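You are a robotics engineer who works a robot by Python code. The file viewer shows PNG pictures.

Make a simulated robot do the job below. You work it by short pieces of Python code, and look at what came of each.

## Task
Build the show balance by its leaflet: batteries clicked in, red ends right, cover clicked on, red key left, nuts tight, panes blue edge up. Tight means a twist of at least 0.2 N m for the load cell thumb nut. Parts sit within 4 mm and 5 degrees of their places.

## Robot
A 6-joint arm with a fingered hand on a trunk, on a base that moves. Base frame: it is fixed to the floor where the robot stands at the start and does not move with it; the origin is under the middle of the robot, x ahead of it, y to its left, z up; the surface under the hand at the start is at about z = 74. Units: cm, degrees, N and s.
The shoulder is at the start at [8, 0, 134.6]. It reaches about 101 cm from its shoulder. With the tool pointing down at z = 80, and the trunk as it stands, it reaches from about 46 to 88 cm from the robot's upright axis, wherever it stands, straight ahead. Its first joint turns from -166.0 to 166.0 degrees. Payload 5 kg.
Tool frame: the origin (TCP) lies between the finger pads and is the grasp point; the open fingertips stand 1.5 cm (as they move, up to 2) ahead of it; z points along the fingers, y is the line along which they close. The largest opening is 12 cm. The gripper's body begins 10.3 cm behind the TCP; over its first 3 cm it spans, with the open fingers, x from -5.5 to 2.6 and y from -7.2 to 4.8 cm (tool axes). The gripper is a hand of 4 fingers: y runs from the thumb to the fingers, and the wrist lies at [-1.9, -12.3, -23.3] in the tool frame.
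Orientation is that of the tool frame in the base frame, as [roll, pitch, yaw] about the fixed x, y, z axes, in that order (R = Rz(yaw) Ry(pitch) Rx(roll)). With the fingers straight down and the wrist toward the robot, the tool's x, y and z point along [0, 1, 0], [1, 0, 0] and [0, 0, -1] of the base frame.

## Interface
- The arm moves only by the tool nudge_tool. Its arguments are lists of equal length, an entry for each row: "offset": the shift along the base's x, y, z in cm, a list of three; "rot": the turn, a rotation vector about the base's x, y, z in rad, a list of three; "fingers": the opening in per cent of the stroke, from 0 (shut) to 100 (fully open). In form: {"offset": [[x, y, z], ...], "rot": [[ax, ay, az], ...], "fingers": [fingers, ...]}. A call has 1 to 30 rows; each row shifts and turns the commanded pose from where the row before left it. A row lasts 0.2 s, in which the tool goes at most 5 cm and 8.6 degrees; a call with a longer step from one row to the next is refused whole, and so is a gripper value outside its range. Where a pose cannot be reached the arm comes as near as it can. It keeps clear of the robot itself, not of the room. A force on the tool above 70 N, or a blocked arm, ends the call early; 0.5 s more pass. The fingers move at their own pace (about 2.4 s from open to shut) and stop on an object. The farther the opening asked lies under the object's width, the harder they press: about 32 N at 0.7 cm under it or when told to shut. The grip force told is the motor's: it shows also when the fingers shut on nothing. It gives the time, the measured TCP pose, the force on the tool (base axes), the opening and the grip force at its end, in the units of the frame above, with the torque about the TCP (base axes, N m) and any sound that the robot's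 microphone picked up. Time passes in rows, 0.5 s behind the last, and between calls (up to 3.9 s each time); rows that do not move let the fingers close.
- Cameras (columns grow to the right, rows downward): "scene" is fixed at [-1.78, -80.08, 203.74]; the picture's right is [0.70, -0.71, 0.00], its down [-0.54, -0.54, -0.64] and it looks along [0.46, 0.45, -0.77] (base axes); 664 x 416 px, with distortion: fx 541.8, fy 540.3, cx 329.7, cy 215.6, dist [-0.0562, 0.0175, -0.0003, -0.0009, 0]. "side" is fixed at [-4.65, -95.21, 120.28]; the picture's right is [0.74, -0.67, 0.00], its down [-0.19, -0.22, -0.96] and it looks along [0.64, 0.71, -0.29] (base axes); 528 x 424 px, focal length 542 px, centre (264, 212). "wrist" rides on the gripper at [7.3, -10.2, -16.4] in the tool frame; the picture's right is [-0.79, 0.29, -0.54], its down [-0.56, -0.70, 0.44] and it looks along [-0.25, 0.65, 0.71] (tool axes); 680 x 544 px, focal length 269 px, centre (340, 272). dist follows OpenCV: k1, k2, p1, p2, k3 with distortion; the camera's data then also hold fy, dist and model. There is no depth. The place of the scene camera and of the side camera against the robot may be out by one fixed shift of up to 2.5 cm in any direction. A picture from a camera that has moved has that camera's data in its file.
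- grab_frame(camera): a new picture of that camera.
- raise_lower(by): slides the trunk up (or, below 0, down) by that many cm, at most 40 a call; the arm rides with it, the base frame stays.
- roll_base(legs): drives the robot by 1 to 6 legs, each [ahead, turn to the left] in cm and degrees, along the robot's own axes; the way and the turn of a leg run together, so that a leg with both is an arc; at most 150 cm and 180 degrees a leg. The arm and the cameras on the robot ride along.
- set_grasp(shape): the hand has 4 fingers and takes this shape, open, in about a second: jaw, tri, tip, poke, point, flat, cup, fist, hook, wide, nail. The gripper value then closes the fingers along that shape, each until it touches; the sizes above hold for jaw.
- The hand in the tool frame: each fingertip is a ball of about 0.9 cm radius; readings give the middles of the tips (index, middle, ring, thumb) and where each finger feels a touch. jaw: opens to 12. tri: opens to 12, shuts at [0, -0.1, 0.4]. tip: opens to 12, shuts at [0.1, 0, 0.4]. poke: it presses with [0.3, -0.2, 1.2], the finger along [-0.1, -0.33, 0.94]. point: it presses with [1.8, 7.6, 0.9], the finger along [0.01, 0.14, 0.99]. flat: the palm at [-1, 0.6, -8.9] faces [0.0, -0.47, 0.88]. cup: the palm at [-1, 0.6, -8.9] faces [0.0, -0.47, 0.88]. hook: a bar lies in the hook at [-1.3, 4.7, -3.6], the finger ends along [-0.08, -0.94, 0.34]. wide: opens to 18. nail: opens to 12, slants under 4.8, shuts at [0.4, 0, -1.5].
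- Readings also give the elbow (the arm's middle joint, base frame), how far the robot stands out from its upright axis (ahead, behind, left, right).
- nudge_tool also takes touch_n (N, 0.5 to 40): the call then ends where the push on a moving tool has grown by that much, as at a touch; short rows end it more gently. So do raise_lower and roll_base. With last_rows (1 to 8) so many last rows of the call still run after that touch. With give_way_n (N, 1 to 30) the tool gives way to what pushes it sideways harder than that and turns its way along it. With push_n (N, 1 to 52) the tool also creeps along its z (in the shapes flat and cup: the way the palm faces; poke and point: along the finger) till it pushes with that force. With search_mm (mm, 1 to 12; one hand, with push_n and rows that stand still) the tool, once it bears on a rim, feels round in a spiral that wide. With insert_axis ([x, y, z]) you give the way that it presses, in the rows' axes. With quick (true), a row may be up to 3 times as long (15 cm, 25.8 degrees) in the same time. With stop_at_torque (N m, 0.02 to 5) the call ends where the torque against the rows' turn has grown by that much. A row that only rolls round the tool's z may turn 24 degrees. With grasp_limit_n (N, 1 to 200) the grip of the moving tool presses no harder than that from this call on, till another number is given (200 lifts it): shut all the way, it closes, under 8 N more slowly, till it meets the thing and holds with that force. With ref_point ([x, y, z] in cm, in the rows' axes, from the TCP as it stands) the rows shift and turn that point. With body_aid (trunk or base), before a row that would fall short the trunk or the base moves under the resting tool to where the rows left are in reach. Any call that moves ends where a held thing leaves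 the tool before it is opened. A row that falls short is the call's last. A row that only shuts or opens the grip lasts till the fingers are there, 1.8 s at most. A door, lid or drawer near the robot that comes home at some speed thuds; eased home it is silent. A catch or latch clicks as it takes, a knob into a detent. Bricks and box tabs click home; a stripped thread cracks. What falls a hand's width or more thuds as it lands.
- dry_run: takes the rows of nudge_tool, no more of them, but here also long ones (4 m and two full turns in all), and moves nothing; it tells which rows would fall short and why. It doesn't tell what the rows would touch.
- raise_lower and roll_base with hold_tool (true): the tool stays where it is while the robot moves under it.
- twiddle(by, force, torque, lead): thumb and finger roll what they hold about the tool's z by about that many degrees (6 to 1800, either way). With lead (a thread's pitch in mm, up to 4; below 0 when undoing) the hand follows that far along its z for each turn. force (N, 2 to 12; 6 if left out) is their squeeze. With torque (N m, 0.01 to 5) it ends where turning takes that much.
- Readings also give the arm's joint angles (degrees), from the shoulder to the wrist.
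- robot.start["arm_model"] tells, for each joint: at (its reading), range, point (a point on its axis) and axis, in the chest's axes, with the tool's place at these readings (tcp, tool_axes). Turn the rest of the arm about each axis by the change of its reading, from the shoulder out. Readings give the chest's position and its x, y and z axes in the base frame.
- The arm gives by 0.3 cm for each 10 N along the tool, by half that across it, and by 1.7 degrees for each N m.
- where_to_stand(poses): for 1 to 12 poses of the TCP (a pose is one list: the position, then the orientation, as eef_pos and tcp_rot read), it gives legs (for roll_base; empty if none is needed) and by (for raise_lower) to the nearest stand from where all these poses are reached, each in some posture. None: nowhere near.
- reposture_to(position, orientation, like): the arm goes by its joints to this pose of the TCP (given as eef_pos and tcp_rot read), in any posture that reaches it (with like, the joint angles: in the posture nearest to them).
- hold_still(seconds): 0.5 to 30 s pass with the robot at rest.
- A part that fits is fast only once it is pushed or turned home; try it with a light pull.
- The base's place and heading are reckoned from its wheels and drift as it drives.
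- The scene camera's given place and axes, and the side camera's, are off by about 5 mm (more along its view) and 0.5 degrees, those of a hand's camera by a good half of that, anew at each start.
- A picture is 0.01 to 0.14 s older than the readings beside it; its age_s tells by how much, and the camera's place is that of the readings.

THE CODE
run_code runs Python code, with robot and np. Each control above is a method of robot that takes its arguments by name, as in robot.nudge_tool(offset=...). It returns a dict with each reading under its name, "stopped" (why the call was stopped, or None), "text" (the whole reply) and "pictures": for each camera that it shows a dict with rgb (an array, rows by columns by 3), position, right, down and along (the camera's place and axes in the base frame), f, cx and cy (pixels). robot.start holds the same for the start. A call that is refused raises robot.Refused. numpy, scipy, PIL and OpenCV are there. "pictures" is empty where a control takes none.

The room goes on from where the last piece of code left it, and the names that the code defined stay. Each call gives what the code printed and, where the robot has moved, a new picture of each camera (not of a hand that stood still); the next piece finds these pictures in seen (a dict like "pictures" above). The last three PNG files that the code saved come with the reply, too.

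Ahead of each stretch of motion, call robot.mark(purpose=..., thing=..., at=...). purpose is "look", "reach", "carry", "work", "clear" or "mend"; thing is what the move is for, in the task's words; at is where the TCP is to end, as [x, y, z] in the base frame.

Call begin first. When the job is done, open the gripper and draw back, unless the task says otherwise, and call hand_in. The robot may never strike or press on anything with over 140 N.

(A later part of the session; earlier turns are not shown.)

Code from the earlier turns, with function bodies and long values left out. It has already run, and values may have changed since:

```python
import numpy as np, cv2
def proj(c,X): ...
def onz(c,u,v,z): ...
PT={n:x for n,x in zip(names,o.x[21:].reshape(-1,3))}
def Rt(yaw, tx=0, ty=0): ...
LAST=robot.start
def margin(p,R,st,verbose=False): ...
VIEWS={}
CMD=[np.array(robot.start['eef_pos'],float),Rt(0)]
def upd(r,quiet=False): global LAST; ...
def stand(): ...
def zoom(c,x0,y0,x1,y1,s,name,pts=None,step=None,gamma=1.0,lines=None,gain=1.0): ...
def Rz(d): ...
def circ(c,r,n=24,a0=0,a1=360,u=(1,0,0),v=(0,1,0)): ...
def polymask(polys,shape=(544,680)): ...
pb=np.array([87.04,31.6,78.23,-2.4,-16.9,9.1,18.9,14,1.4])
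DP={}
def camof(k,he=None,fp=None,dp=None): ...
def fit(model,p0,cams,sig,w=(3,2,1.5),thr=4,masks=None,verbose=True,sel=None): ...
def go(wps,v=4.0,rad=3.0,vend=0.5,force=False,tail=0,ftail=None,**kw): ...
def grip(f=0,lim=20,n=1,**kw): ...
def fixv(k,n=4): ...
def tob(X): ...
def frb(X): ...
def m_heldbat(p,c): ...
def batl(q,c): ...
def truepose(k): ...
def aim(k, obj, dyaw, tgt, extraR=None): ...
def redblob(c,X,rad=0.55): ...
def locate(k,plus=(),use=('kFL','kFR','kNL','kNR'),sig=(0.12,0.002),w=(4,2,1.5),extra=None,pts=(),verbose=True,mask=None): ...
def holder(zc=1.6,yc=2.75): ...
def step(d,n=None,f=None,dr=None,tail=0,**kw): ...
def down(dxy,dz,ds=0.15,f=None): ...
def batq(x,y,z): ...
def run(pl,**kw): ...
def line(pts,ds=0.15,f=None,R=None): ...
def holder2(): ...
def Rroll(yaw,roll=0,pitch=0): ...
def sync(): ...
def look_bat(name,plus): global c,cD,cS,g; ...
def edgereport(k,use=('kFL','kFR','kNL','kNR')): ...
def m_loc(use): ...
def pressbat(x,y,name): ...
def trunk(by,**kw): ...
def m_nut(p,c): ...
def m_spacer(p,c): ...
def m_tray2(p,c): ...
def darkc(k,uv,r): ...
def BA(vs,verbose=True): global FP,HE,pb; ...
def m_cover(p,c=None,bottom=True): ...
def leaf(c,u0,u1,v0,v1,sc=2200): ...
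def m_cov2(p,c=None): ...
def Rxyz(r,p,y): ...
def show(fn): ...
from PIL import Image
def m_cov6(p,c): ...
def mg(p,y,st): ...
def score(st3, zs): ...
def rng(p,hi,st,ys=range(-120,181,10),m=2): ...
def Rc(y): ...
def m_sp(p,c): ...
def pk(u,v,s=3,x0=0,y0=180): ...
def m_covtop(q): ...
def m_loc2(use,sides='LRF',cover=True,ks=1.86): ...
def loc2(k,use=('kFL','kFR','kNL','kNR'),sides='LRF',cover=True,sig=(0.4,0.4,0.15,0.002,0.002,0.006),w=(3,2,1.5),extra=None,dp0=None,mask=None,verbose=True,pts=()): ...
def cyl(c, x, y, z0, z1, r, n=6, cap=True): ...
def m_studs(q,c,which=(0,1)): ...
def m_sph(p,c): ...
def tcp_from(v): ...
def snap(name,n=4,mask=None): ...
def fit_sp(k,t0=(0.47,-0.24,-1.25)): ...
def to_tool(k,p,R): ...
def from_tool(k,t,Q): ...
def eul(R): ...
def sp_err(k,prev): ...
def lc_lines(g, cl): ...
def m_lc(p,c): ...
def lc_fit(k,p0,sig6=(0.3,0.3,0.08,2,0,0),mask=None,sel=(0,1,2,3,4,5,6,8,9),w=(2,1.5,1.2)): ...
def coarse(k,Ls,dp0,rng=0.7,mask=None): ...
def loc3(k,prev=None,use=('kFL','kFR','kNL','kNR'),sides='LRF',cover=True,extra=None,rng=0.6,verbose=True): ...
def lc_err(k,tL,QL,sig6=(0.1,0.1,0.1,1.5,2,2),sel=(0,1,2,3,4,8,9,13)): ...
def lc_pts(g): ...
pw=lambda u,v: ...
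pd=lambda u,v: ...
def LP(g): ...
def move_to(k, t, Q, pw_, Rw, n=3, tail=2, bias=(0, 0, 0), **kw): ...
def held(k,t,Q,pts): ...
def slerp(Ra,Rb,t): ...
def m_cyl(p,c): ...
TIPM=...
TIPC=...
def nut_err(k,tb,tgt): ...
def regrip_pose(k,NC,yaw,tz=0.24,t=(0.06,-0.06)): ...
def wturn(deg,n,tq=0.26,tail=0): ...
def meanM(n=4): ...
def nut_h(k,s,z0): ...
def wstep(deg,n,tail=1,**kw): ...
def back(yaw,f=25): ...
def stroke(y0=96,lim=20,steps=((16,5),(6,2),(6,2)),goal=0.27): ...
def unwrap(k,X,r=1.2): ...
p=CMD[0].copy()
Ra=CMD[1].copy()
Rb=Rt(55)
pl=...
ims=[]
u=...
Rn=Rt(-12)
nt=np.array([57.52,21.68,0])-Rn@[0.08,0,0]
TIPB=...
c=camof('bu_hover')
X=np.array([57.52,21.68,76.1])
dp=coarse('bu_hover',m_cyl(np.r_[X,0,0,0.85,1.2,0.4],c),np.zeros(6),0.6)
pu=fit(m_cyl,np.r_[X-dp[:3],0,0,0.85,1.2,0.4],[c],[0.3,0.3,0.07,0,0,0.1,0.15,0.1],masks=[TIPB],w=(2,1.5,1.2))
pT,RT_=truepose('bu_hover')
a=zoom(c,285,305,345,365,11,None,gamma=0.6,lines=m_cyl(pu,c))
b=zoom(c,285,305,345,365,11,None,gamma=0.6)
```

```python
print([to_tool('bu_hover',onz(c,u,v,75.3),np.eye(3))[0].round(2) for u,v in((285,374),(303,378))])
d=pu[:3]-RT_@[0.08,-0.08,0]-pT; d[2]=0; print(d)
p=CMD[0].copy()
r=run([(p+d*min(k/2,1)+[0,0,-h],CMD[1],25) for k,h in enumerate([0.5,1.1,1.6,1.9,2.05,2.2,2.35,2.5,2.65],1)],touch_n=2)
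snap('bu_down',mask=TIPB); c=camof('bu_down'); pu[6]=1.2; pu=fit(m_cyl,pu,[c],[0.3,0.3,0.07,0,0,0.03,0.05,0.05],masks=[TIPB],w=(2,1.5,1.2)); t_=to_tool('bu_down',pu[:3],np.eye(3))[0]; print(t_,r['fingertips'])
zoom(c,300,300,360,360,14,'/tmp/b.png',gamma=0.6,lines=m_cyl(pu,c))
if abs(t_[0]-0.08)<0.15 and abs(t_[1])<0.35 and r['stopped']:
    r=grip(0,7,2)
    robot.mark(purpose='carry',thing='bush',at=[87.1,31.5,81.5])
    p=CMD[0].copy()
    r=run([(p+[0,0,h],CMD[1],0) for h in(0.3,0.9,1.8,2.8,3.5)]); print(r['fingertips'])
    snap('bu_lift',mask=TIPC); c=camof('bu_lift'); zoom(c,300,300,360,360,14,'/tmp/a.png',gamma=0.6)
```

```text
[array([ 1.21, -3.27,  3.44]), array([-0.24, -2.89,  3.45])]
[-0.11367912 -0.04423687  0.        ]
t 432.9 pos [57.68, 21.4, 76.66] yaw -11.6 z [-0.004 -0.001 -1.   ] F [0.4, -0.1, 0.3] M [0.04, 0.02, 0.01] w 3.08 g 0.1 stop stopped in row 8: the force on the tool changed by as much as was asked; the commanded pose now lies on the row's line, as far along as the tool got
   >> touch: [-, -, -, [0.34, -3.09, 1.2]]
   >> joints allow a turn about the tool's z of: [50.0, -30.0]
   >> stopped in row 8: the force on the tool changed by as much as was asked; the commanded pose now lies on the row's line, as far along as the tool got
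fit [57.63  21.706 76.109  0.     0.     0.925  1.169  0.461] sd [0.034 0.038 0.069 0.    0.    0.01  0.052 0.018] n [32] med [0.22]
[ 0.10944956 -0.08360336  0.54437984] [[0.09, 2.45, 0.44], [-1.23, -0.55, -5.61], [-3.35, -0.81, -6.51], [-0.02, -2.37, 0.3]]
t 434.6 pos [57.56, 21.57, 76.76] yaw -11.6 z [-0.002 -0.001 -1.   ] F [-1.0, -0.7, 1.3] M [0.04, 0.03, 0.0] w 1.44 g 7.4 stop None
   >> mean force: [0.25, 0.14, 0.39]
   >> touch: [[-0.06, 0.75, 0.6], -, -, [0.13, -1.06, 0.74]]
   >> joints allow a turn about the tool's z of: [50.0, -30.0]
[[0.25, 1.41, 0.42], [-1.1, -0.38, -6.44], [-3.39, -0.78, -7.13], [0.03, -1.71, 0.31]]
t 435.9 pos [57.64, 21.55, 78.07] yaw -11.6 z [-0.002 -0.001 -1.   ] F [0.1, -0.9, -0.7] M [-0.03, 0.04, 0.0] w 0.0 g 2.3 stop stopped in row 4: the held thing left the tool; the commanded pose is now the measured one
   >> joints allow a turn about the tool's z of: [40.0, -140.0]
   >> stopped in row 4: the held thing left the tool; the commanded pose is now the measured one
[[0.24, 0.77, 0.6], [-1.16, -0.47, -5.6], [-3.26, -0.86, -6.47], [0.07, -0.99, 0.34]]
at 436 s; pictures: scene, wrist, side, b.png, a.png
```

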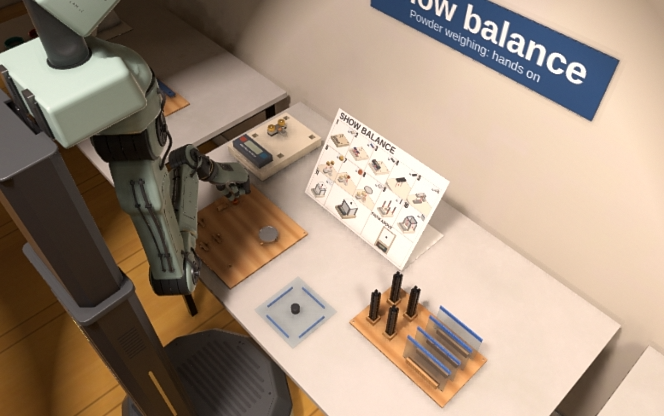

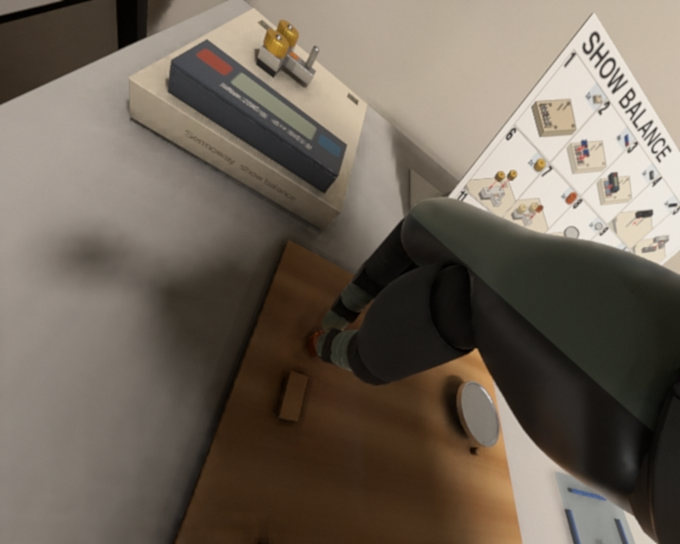

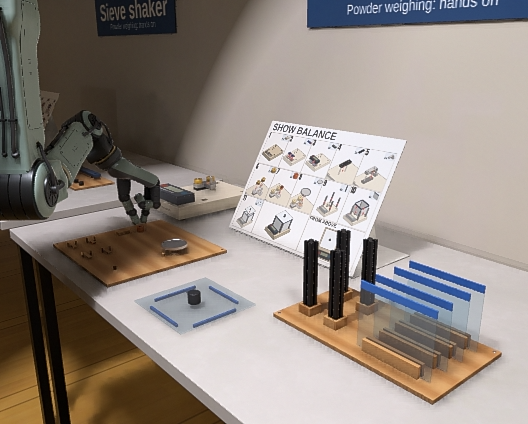

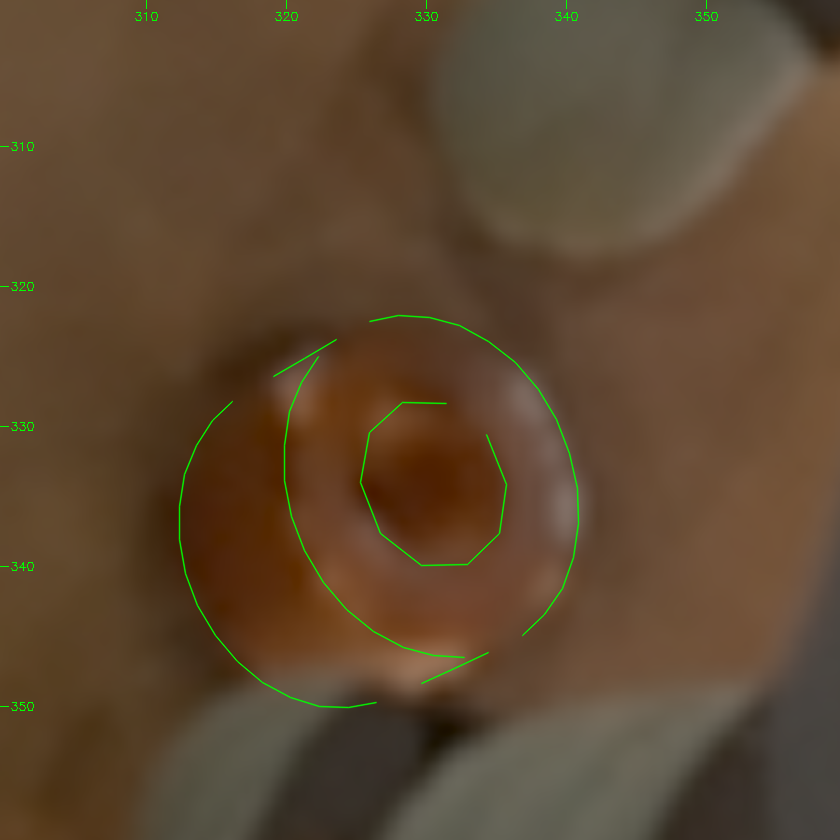

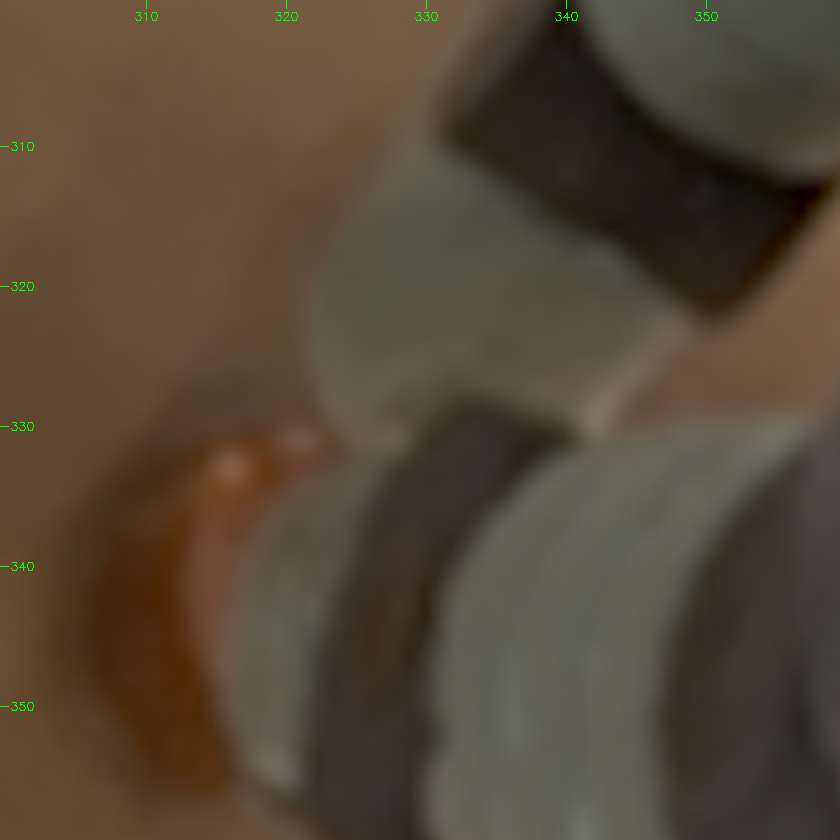

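```python
robot.mark(purpose='mend',thing='bush',at=[57.6,21.6,76.35])
sync(); p=CMD[0].copy(); Ra=CMD[1].copy(); Rb=Rt(8)
tp=np.array([57.63,21.7,0])-Rb@[0.08,-0.08,0]; tp[2]=77.75; print([round(margin(np.array([tp[0],tp[1],h]),Rb,stand()),1) for h in(76.3,78,81)])
pl=[(p+(tp-p)*a,slerp(Ra,Rb,b),f) for a,b,f in[(0,0.3,10),(0.3,0.65,18),(0.7,1,22),(1,1,22),(1,1,22)]]
r=run(pl); print(r['fingertips'])
snap('bu_hover2',mask=TIPB|TIPC); c=camof('bu_hover2')
pu=fit(m_cyl,pu,[c],[0.3,0.3,0.05,0,0,0.02,0.03,0.05],masks=[TIPB|TIPC],w=(3,2,1.5,1.2),sel=[[0,1,3,4,5]]); print(to_tool('bu_hover2',pu[:3],np.eye(3))[0])
zoom(c,280,295,370,410,9,'/tmp/a.png',gamma=0.6,lines=m_cyl(pu,c))
```

```text
[np.float64(2.1), np.float64(2.4), np.float64(3.3)]
t 437.2 pos [57.64, 21.71, 77.84] yaw 7.9 z [ 0.    -0.002 -1.   ] F [-0.3, 0.0, 0.0] M [0.03, 0.02, 0.0] w 2.45 g 0.0 stop None
   >> joints allow a turn about the tool's z of: [60.0, -120.0]
   cmd [57.72 21.63 77.75] err [-0.08  0.08  0.09]
[[0.13, 2.24, 0.47], [-1.13, -0.45, -5.57], [-3.26, -0.86, -6.47], [-0.04, -2.3, 0.29]]
fit [57.346 21.57  76.102  0.     0.     0.898  1.169  0.499] sd [0.04  0.028 0.05  0.    0.    0.014 0.03  0.028] n [16] med [0.26]
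[-0.03193977 -0.23591175  1.68504049]
at 437 s; pictures: scene, wrist, side, a.png
```

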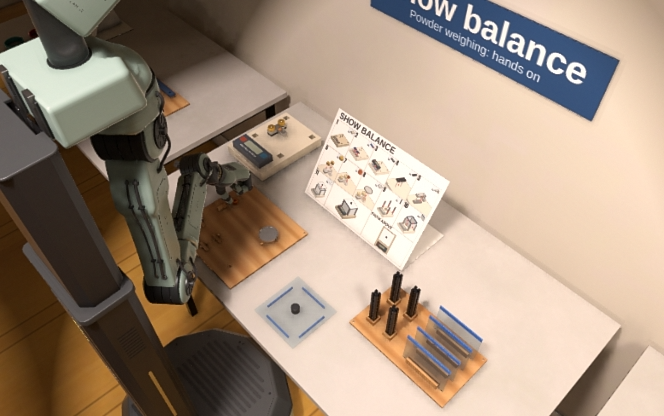

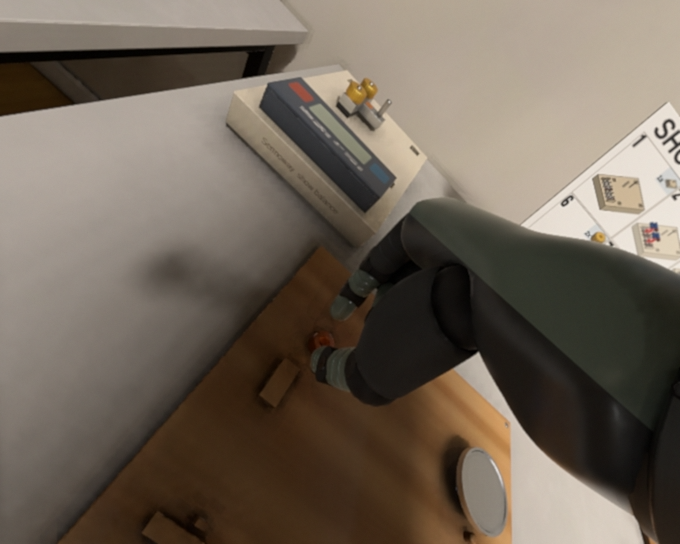

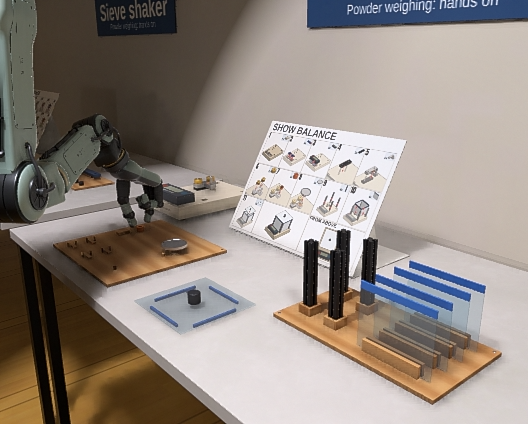

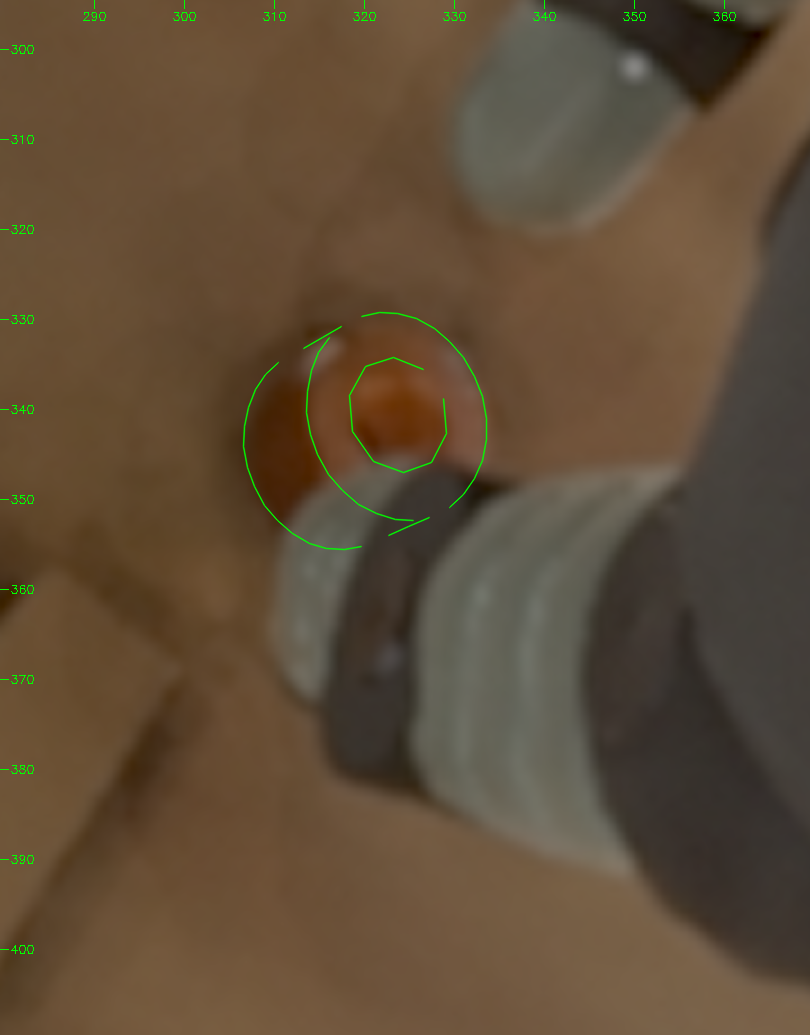

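```python
print([to_tool('bu_hover2',onz(c,u,v,75.47),np.eye(3))[0].round(2) for u,v in((286,357.5),(300.5,369))])
pT,RT_=truepose('bu_hover2'); d=pu[:3]-RT_@[0.1,-0.1,0]-pT; d[2]=0; print(d)
p=CMD[0].copy()
r=run([(p+d*min(k/2,1)+[0,0,-h],CMD[1],22) for k,h in enumerate([0.35,0.7,0.95,1.1,1.25,1.4,1.55,1.7],1)],touch_n=2)
snap('bu_down',mask=TIPB); c=camof('bu_down'); pu=fit(m_cyl,pu,[c],[0.3,0.3,0.05,0,0,0.02,0.03,0.05],masks=[TIPB],w=(2,1.5,1.2)); t_=to_tool('bu_down',pu[:3],np.eye(3))[0]; print(t_,r['fingertips'])
zoom(c,290,300,370,380,10,'/tmp/b.png',gamma=0.6,lines=m_cyl(pu,c))
```

```text
[array([ 1.99, -2.6 ,  2.32]), array([ 0.63, -2.81,  2.32])]
[-0.11795396 -0.15115408  0.        ]
t 439.2 pos [57.57, 21.41, 76.42] yaw 7.8 z [-0. -0. -1.] F [0.9, -0.1, 0.9] M [0.02, -0.02, -0.05] w 2.51 g 0.0 stop stopped in row 8: the force on the tool changed by as much as was asked; the commanded pose now lies on the row's line, as far along as the tool got
   >> touch: [[0.54, 2.35, 1.61], -, -, -]
   >> joints allow a turn about the tool's z of: [70.0, -10.0]
   >> stopped in row 8: the force on the tool changed by as much as was asked; the commanded pose now lies on the row's line, as far along as the tool got
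fit [57.507 21.468 76.112  0.     0.     0.895  1.606  0.469] sd [0.035 0.02  0.051 0.    0.    0.009 0.08  0.017] n [34] med [0.21]
[ 0.06012594 -0.23915989  0.28985647] [[0.13, 2.24, 0.47], [-1.13, -0.45, -5.57], [-3.26, -0.86, -6.47], [-0.04, -2.3, 0.29]]
at 439 s; pictures: scene, wrist, side, b.png
```

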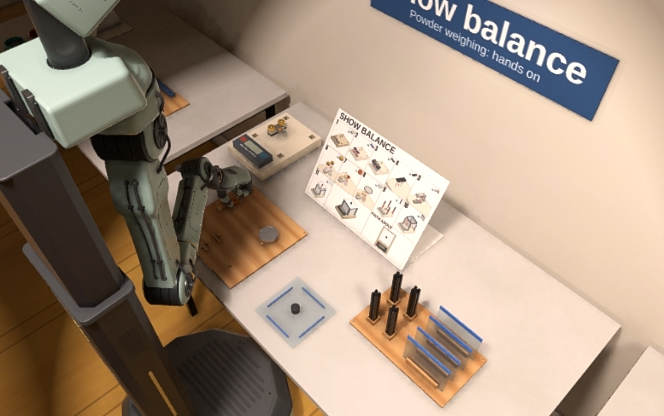

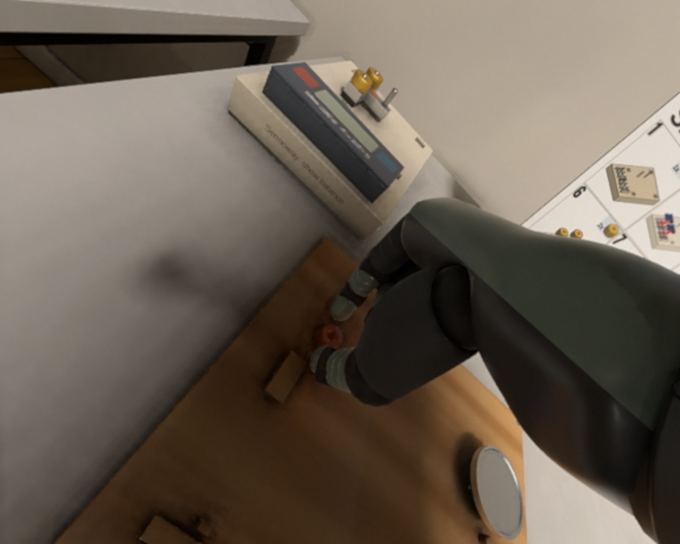

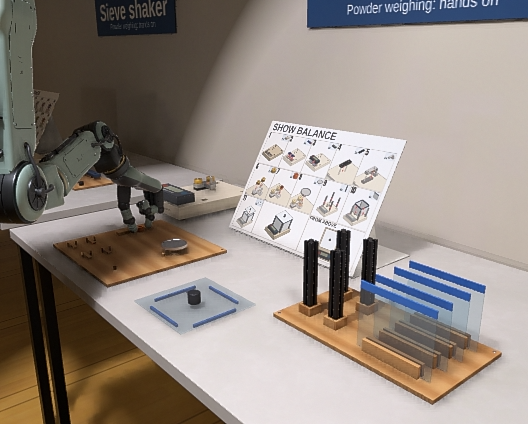

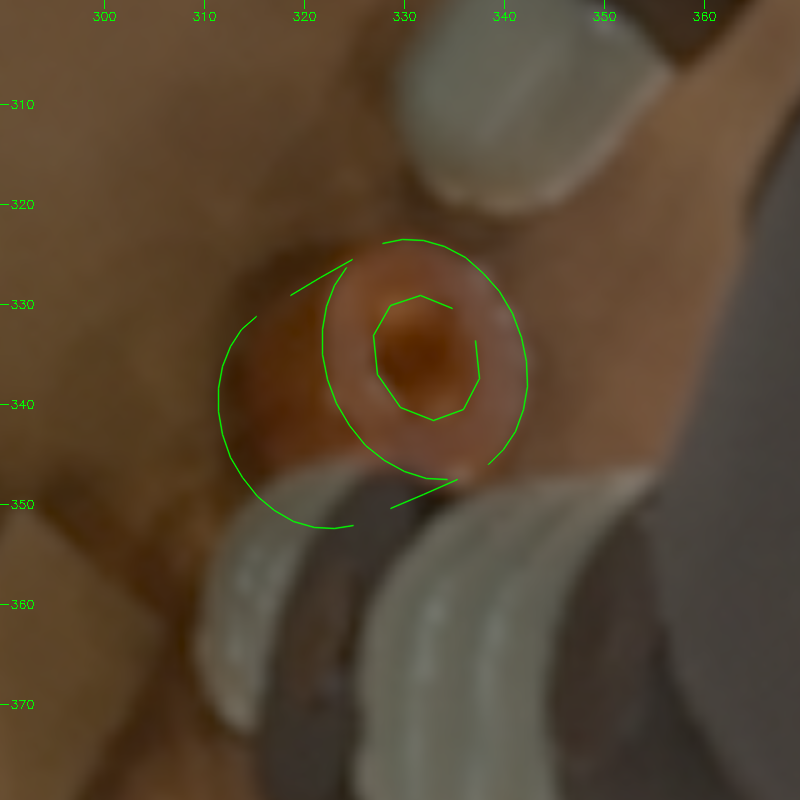

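```python
R=CMD[1]; xw,yw,zw=R[:,0],R[:,1],R[:,2]
pl=step(0.13*zw-0.1*yw,n=2,dr=-2.0*xw)
r=run(pl)
r=grip(0,6,2)
robot.mark(purpose='carry',thing='bush',at=[87.1,31.5,81.5])
snap('bu_grip',mask=TIPC)
T_=r['touch']; print(T_)
if T_ and T_[3] and T_[0]:
    p=CMD[0].copy()
    r=run([(p+[0,0,h],CMD[1],0) for h in(0.3,0.8,1.6,2.6,3.4)]); print(r['fingertips'])
snap('bu_lift',mask=TIPC); a=zoom(camof('bu_grip'),300,300,360,360,11,None,gamma=0.6); b=zoom(camof('bu_lift'),300,300,360,360,11,None,gamma=0.6); Image.fromarray(np.hstack([a,b])).save('/tmp/a.png')
```

```text
t 440.1 pos [57.47, 21.36, 76.42] yaw 7.9 z [ 0.031  0.006 -1.   ] F [-0.1, -0.5, 4.4] M [0.0, 0.08, 0.04] w 2.45 g 0.0 stop None
   >> touch: [-, -, -, [0.36, -2.62, 1.53]]
   >> joints allow a turn about the tool's z of: [70.0, 0.0]
   cmd [57.5  21.47 76.29] err [-0.03 -0.11  0.13]
t 441.6 pos [57.42, 21.37, 76.44] yaw 7.7 z [ 0.027  0.007 -1.   ] F [-2.1, 0.7, 4.2] M [0.05, 0.07, -0.02] w 0.91 g 5.7 stop None
   >> mean force: [-1.2, -0.08, 4.59]
   >> touch: [[0.26, 0.79, 0.53], -, -, [0.16, -1.45, 0.79]]
   >> joints allow a turn about the tool's z of: [70.0, 0.0]
[[0.23, 1.32, 0.49], [-1.14, -0.51, -6.36], [-3.3, -0.8, -7.26], [0.02, -1.76, 0.41]]
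[[0.26, 0.79, 0.53], None, None, [0.16, -1.45, 0.79]]
t 442.9 pos [57.55, 21.41, 79.66] yaw 7.8 z [ 0.033  0.006 -0.999] F [0.8, 0.2, -0.3] M [-0.01, 0.01, 0.02] w 0.91 g 6.1 stop None
   >> touch: [[0.19, 0.7, 0.51], -, -, [-0.08, -0.99, 0.39]]
   >> joints allow a turn about the tool's z of: [60.0, 0.0]
   cmd [57.5  21.47 79.69] err [ 0.05 -0.06 -0.03]
[[0.23, 1.32, 0.49], [-1.12, -0.3, -6.96], [-3.27, -0.57, -7.69], [-0.12, -1.66, 0.36]]
at 443 s; pictures: scene, wrist, side, a.png
```

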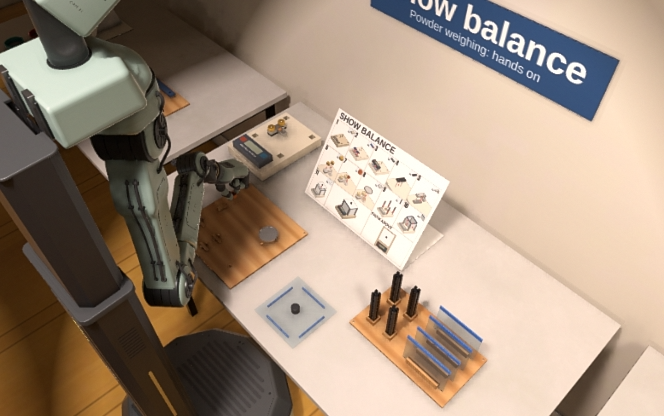

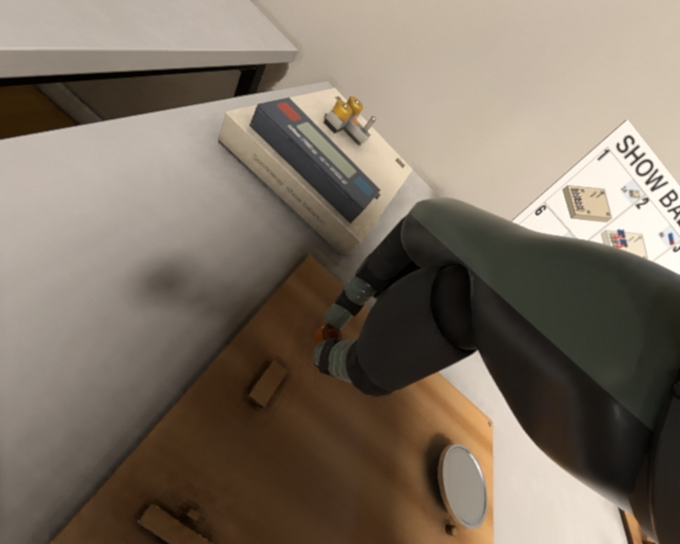

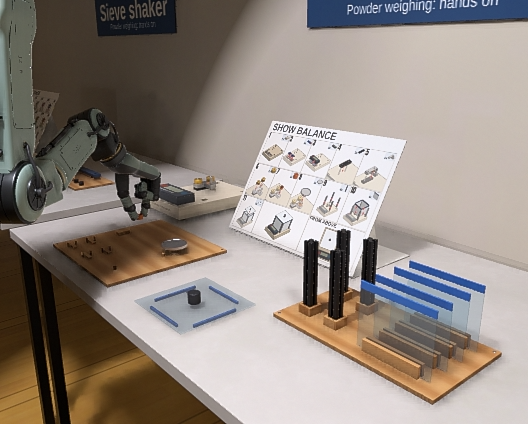

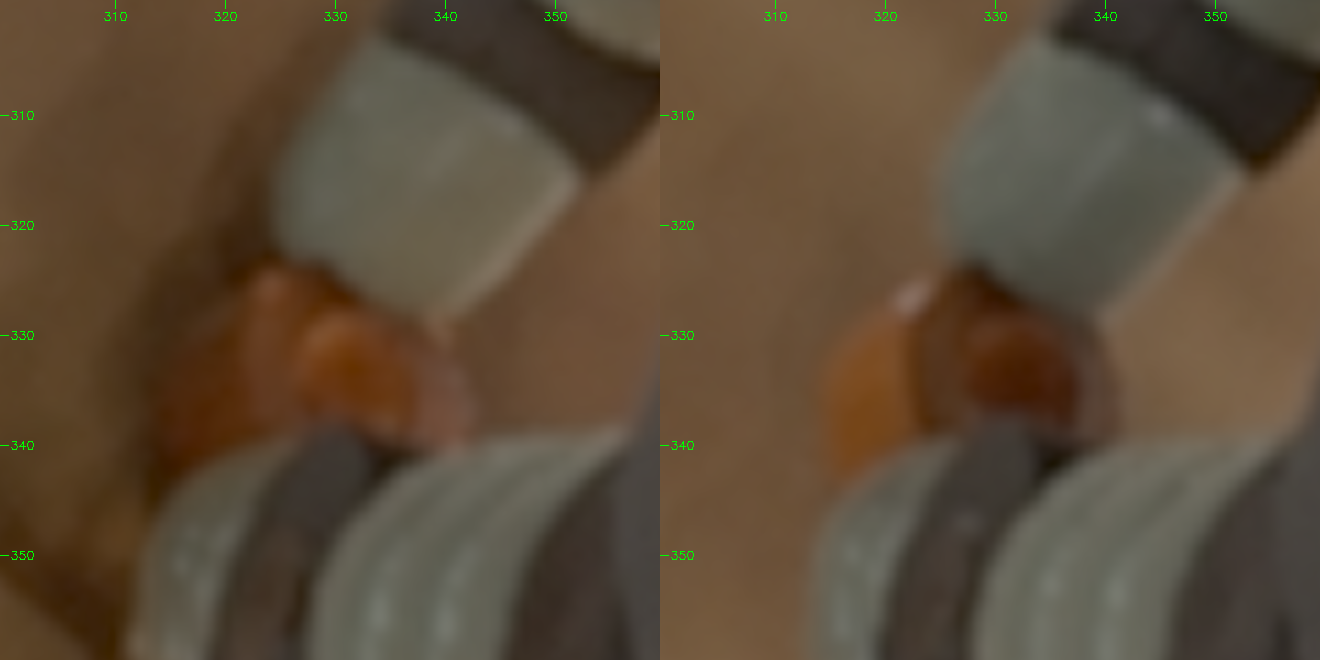

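```python
def m_pin(q,c):
    X=frb([q[0],q[1],0]); Ls,a=cyl(c,X[0],X[1],X[2]+q[3]+0.3,X[2]+q[2]-0.4,q[4],6)
    return Ls+[circ([X[0],X[1],X[2]+q[2]],q[5],11)[:-1],circ([X[0],X[1],X[2]+q[3]],q[4],7,a+110,a+250)]
ks=['n2_over','n2_near','n2_on','n2_g','bu_hover']
PIN=fit(m_pin,[0.0,0.0,4.2,1.95,0.4,0.28],[camof(k) for k in ks[:4]],[0.2,0.2,0.2,0.1,0.05,0.05],masks=[VIEWS[k]['mask'] for k in ks[:4]],w=(2,1.5,1.2))
ims=[]
for k in('n2_over','n2_on','n2_s3'):
    c_=camof(k); u=proj(c_,np.array([frb([0,0,3.2])]))[0]; ims.append(cv2.resize(zoom(c_,u[0]-20,u[1]-20,u[0]+20,u[1]+20,11,None,gamma=0.7,lines=m_pin(PIN,c_)),(440,440)))
Image.fromarray(np.hstack(ims)).save('/tmp/b.png')
Rb=Rz(-6)@CMD[1]; pw_=frb([PIN[0],PIN[1],PIN[2]+1.3]); tp=pw_-[0.4,-0.15,0]-Rb@[0.08,-0.15,1.58]; print(tp)
r=go([(np.array([60,22.5,84.5]),Rz(-1)@CMD[1],0),(np.array([78,29,87]),Rb,0),(tp+[0,0,1.3],Rb,0),(tp,Rb,0)],v=4,rad=3,tail=2)
BUM=polymask([[(680,255),(560,232),(490,205),(440,194),(410,203),(360,255),(333,295),(322,315),(326,324),(338,330),(364,325),(355,338),(335,337),(322,337),(313,344),(308,362),(312,382),(345,392),(375,404),(400,398),(482,365),(540,450),(640,544),(680,544)]])
snap('bu_over',mask=BUM); c=loc3('bu_over',[0.4,-0.15,0,0,0,-0.005],use=('kFL','kNL','kNR'),rng=0.5)
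p_,_=from_tool('bu_over',np.array([0.08,-0.15,0.38]),np.eye(3))
pu=fit(m_cyl,np.r_[p_,0,0,0.9,1.2,0.45],[c],[0.07,0.15,0.06,3,3,0.02,0.04,0.04],masks=[BUM],w=(2,1.5,1.2)); print(to_tool('bu_over',pu[:3],np.eye(3))[0],tob(pu[:3]+Rxyz(pu[3],pu[4],0)@[0,0,-1.2]))
a=zoom(c,295,305,355,365,11,None,gamma=0.6,lines=m_cyl(pu,c)+m_pin(PIN,c)); b=zoom(c,295,305,355,365,11,None,gamma=0.6); Image.fromarray(np.hstack([a,b])).save('/tmp/a.png')
cD=fixv('D',8); u=proj(cD,np.array([pu[:3]]))[0]; a=zoom(cD,u[0]-15,u[1]-10,u[0]+15,u[1]+20,22,None,gamma=0.8,lines=m_cyl(pu,cD)+m_pin(PIN,cD)); b=zoom(cD,u[0]-15,u[1]-10,u[0]+15,u[1]+20,22,None,gamma=0.8); Image.fromarray(np.hstack([a,b])).save('/tmp/c.png')
```

```text
fit [0.087 0.029 4.329 1.927 0.408 0.249] sd [0.022 0.023 0.067 0.074 0.006 0.006] n [22, 27, 25, 27] med [0.18, 0.19, 0.17, 0.16]
[87.27549621 31.51523    85.20790337]
rows 14 min margin 2.5 at 0; every row is in reach
t 445.8 pos [87.06, 31.53, 85.41] yaw 1.9 z [ 0.035  0.005 -0.999] F [-0.1, 0.4, 0.6] M [0.01, -0.02, 0.0] w 0.83 g 5.7 stop None
   >> mean force: [0.66, 0.47, 0.18]
   >> touch: [[0.19, 0.73, 0.52], -, -, [-0.05, -1.05, 0.4]]
   >> joints allow a turn about the tool's z of: [70.0, -100.0]
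   cmd [87.28 31.52 85.21] err [-0.22  0.01  0.2 ]
loc bu_over [ 0.423 -0.259 -0.1  ] [-0.24 -0.15 -0.28] sd [0.011 0.013 0.014] n 168 med 0.15
fit [87.314 31.377 84.893 -0.174  0.724  0.862  1.171  0.464] sd [0.039 0.03  0.057 1.255 2.264 0.018 0.048 0.021] n [24] med [0.2]
[ 0.13385775 -0.16070552  0.40077915] [-0.18925    -0.05268139  5.69810189]
at 446 s; pictures: scene, wrist, side, b.png, a.png, c.png
```

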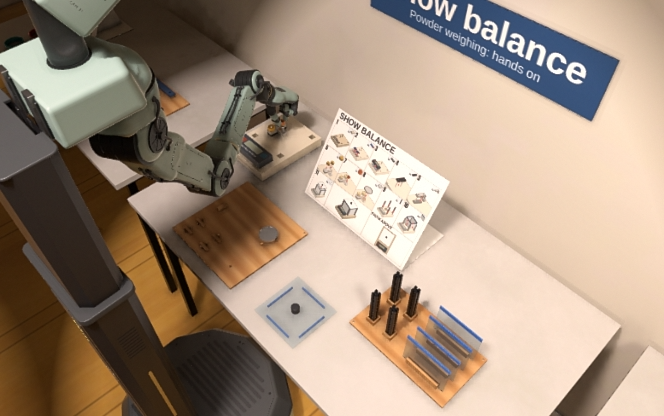

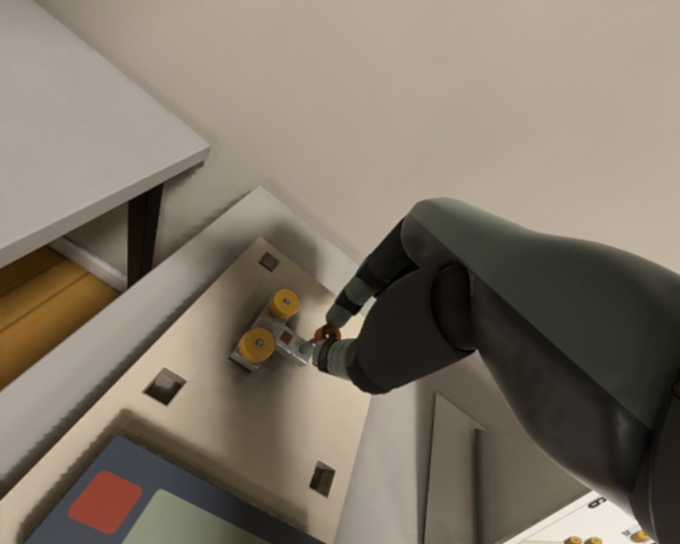

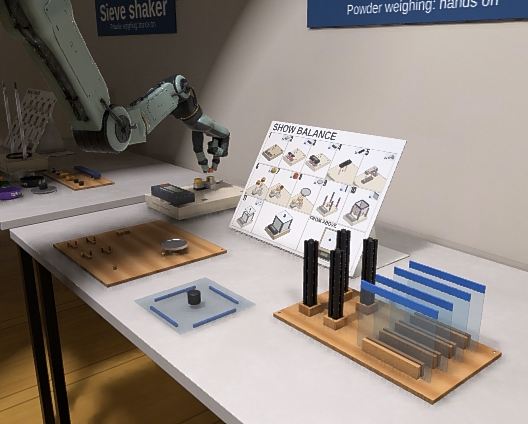

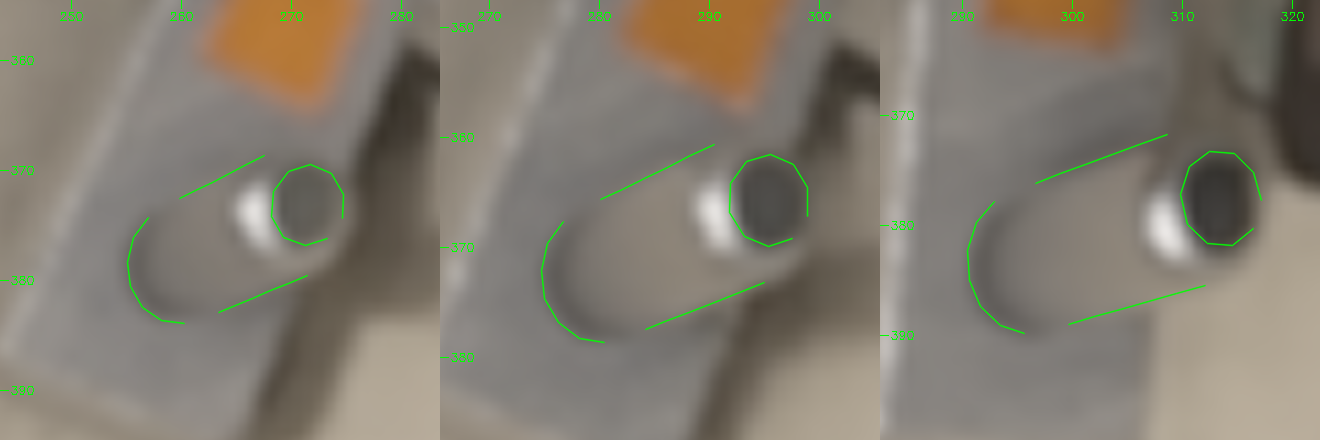

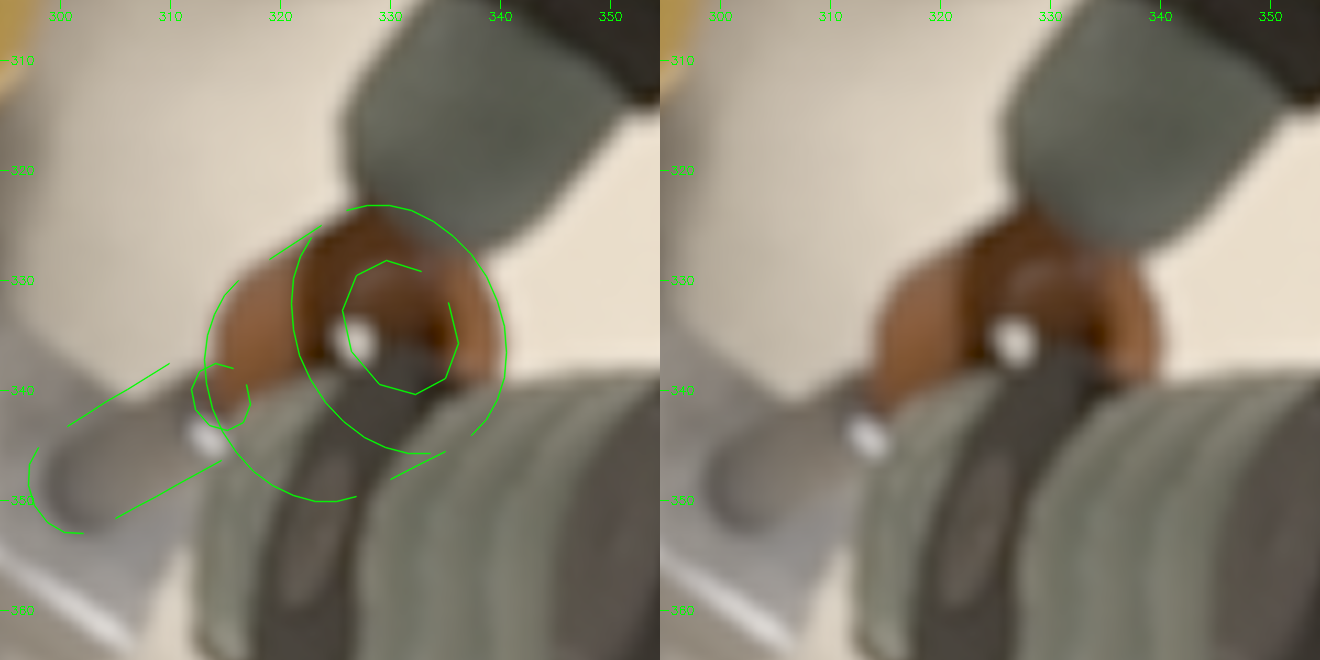

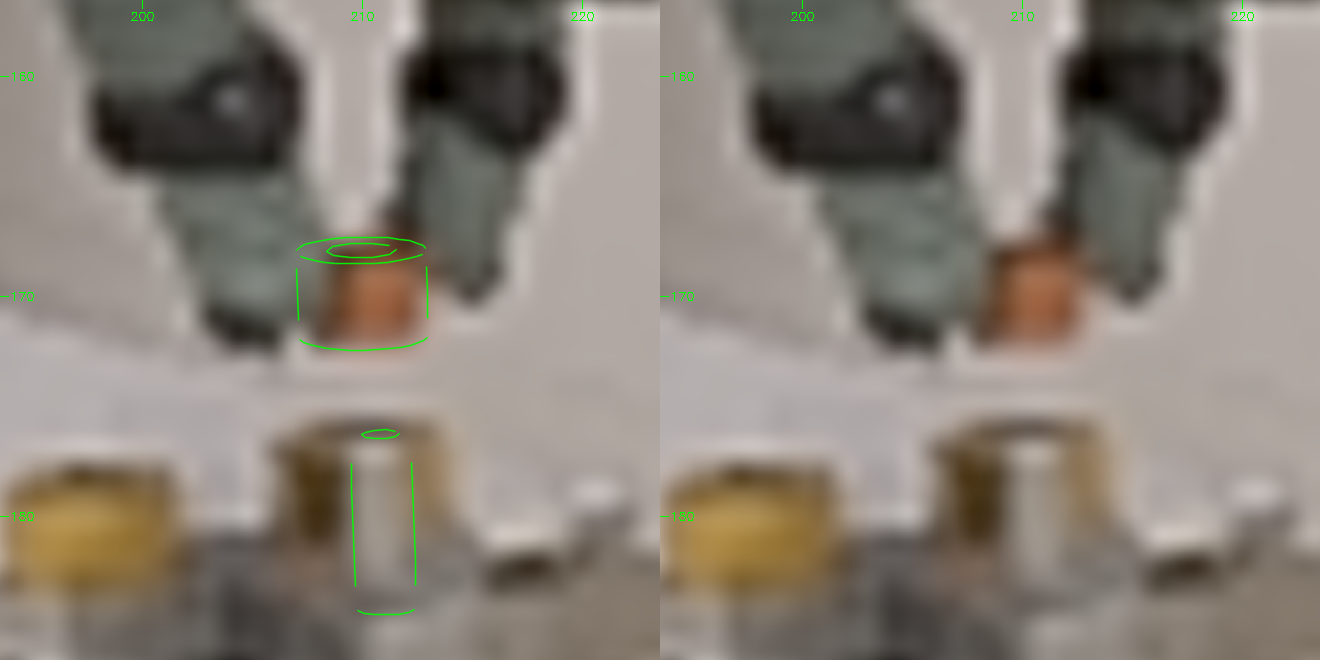

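```python
import inspect
print(PIN,pu,pb)
print({k:np.round(v,2).tolist() for k,v in PT.items()})
print(list(VIEWS.keys()))
c=camof('bu_over')
zoom(c,200,180,440,400,4,'a.png',lines=m_pin(PIN,c))
zoom(c,0,0,680,544,1.5,'b.png')
```

```text
[0.08654518 0.0294086  4.32872063 1.92676744 0.40756396 0.24939413] [87.31357934 31.3774289  84.89291082 -0.17361393  0.72423461  0.8621952
  1.17092117  0.46396979] [ 87.49007678  31.41686597  77.99491031  -2.88983234 -16.96542906
   9.07200033  19.07841397  13.99871552   1.5       ]
{'bFL': [96.27, 40.59, 78.43], 'bFR': [95.8, 21.79, 78.21], 'bNR': [69.82, 22.9, 78.16], 'bNL': [70.68, 41.84, 77.89], 'kFL': [94.33, 38.27, 78.24], 'kFR': [93.74, 24.32, 78.21], 'kNR': [79.74, 24.95, 78.26], 'kNL': [80.36, 38.88, 78.25], 'studN': [85.46, 35.14, 81.45], 'studF': [89.89, 34.95, 81.41], 'tFL': [66.59, 26.11, 74.9], 'tNL': [37.85, 27.25, 74.89], 'tNR': [36.64, -2.52, 74.9], 'tFR': [65.33, -3.79, 74.9], 'orange': [57.92, 21.55, 76.16], 'nut1': [49.25, 15.76, 76.24], 'nut2': [42.9, 8.29, 76.24], 'spF': [47.51, 3.29, 75.8], 'spN': [43.17, 3.98, 75.72], 'lcF': [59.29, 16.57, 76.13], 'lidFL': [52.61, -12.88, 75.01], 'lidFR': [52.17, -28.74, 75.09], 'lidNR': [36.39, -28.29, 74.98], 'lidNL': [36.84, -12.47, 75.08], 'rNL': [52.38, -33.05, 74.84], 'rNR': [51.09, -64.86, 74.88], 'rFR': [68.71, -65.76, 75.14], 'red': [68.74, -19.33, 76.81], 'blue': [68.44, -30.45, 76.75], 'p1L': [54.8, -49.6, 85.94], 'p1R': [54.39, -62.58, 85.88], 'p4L': [66.79, -50.09, 85.88], 'p4R': [66.45, -63.07, 85.91], 'postNL': [57.34, -36.92, 88.14], 'postNR': [57.01, -42.99, 88.21], 'postFL': [65.31, -37.31, 88.18], 'postFR': [65.07, -43.32, 88.19], 'screw': [38.51, 26.5, 75.16], 'plusFL': [75.71, 33.71, 78.5], 'plusNL': [73.12, 33.79, 78.5], 'plusNR': [72.77, 27.47, 78.57],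 'lcN': [55.45, 14.45, 76.14], 'pin': [58.97, 12.38, 78.37]}
['w0', 'b1_hover', 'b1_low', 'b1_grip', 'b1_open', 'b1_lift', 'b1_over', 'b1_near', 'b1_in', 'b1_rel', 'b1_press', 'b1_press2', 'tmp', 'b1_done', 'b2_hover', 'b2_over', 'b2_in', 'b2_rel', 'b2_p1', 'b3_hover', 'b3_over', 'b3_in', 'b3_rel', 'b4_hover', 'b4_high', 'b4_over', 'b4_in', 'cov_hover', 'cov_lift', 'cov_over', 'cov_low', 'cov_in', 'cov_done', 'sp_hover', 'sp_low', 'sp_grip', 'sp_lift', 'sp_over', 'sp_near', 'sp_near2', 'sp_in', 'sp_in2', 'sp_down', 'sp_done', 'lc_hover', 'lc_low', 'lc_down', 'lc_grip', 'lc_lift', 'lc_over', 'lc_near', 'lc_in', 'lc_seat', 'lc_done', 'n1_hover', 'n1_down', 'n1_lift', 'n1_over', 'n1_near', 'n1_on', 'n1_t1', 'n1_t2', 'n1_g', 'n1_w1', 'n1_slip', 'n1_done', 'n2_hover', 'n2_down', 'n2_lift', 'n2_over', 'n2_near', 'n2_near2', 'n2_on', 'n2_t1', 'n2_g', 'n2_s3', 'n1_c0', 'n_done', 'bu_hover', 'bu_down', 'bu_lift', 'bu_hover2', 'bu_grip', 'bu_over']
at 446 s; pictures: a.png, b.png
```

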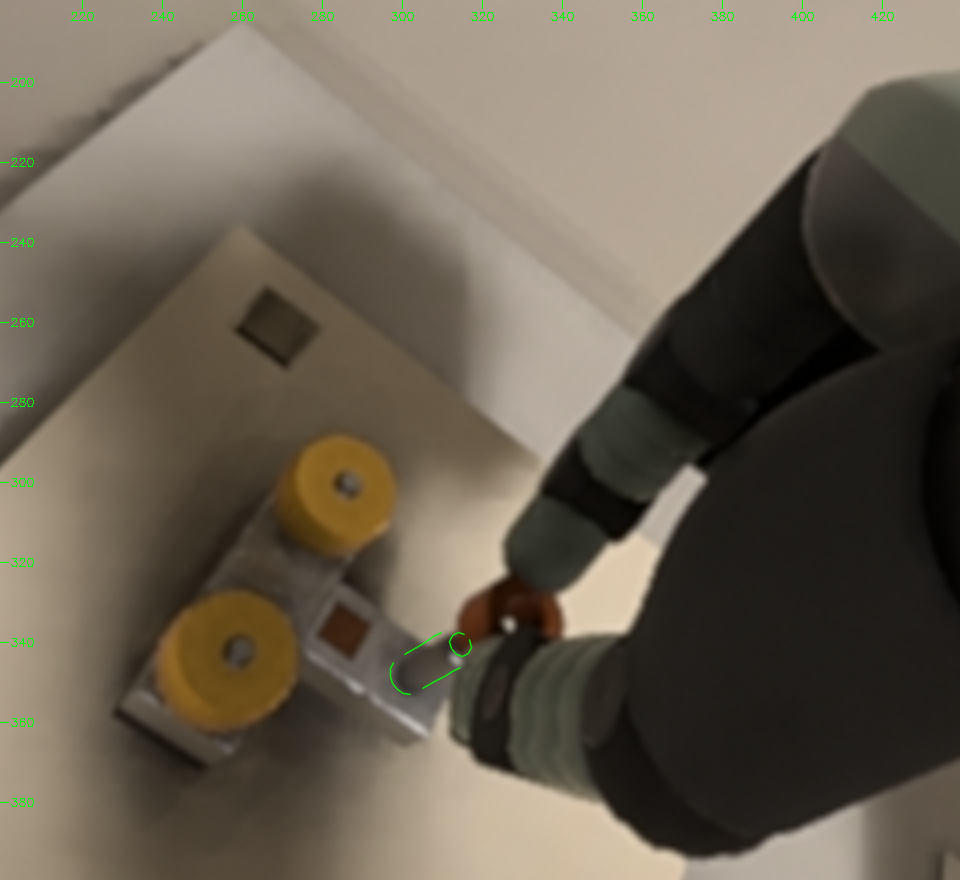

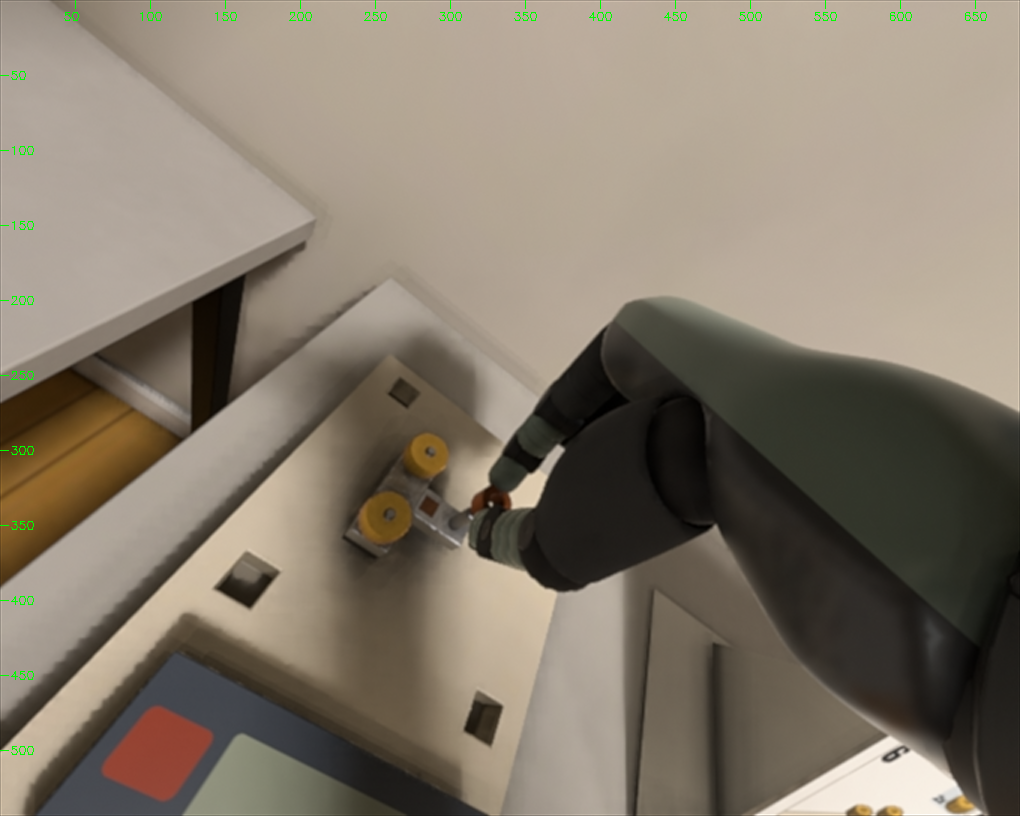

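```python
for k in ['n_done','n1_c0','n2_s3','lc_done','n1_done','bu_over','n1_over','n2_over']:
    print(k, None if k not in DP else DP[k].round(3))
c=camof('bu_over')
q1=fit(m_pin,PIN,[c],[0.2,0.2,0,0,0,0],w=(2,1.5,1.2),masks=[BUM],sel=[[0,1,3]])
zoom(c,280,310,350,370,12,'a.png',lines=m_pin(q1,c),gamma=0.8)
zoom(c,280,310,350,370,12,'b.png',gamma=0.8)
```

```text
n_done [ 0.451 -0.249 -0.05   0.001 -0.004 -0.007]
n1_c0 [ 0.335 -0.122  0.027  0.004 -0.003 -0.007]
n2_s3 [ 0.45  -0.183 -0.074  0.002 -0.002 -0.005]
lc_done [ 0.275 -0.01  -0.015 -0.005 -0.004 -0.003]
n1_done [ 0.087 -0.043  0.033 -0.001 -0.005 -0.005]
bu_over [ 0.423 -0.259 -0.1   -0.004 -0.003 -0.005]
n1_over [ 0.174 -0.01   0.052  0.    -0.003 -0.004]
n2_over [ 0.508 -0.25  -0.063  0.002 -0.001 -0.005]
fit [ 0.127 -0.084  4.329  1.927  0.408  0.249] sd [0.017 0.015 0.    0.    0.    0.   ] n [16] med [0.12]
at 446 s; pictures: a.png, b.png
```

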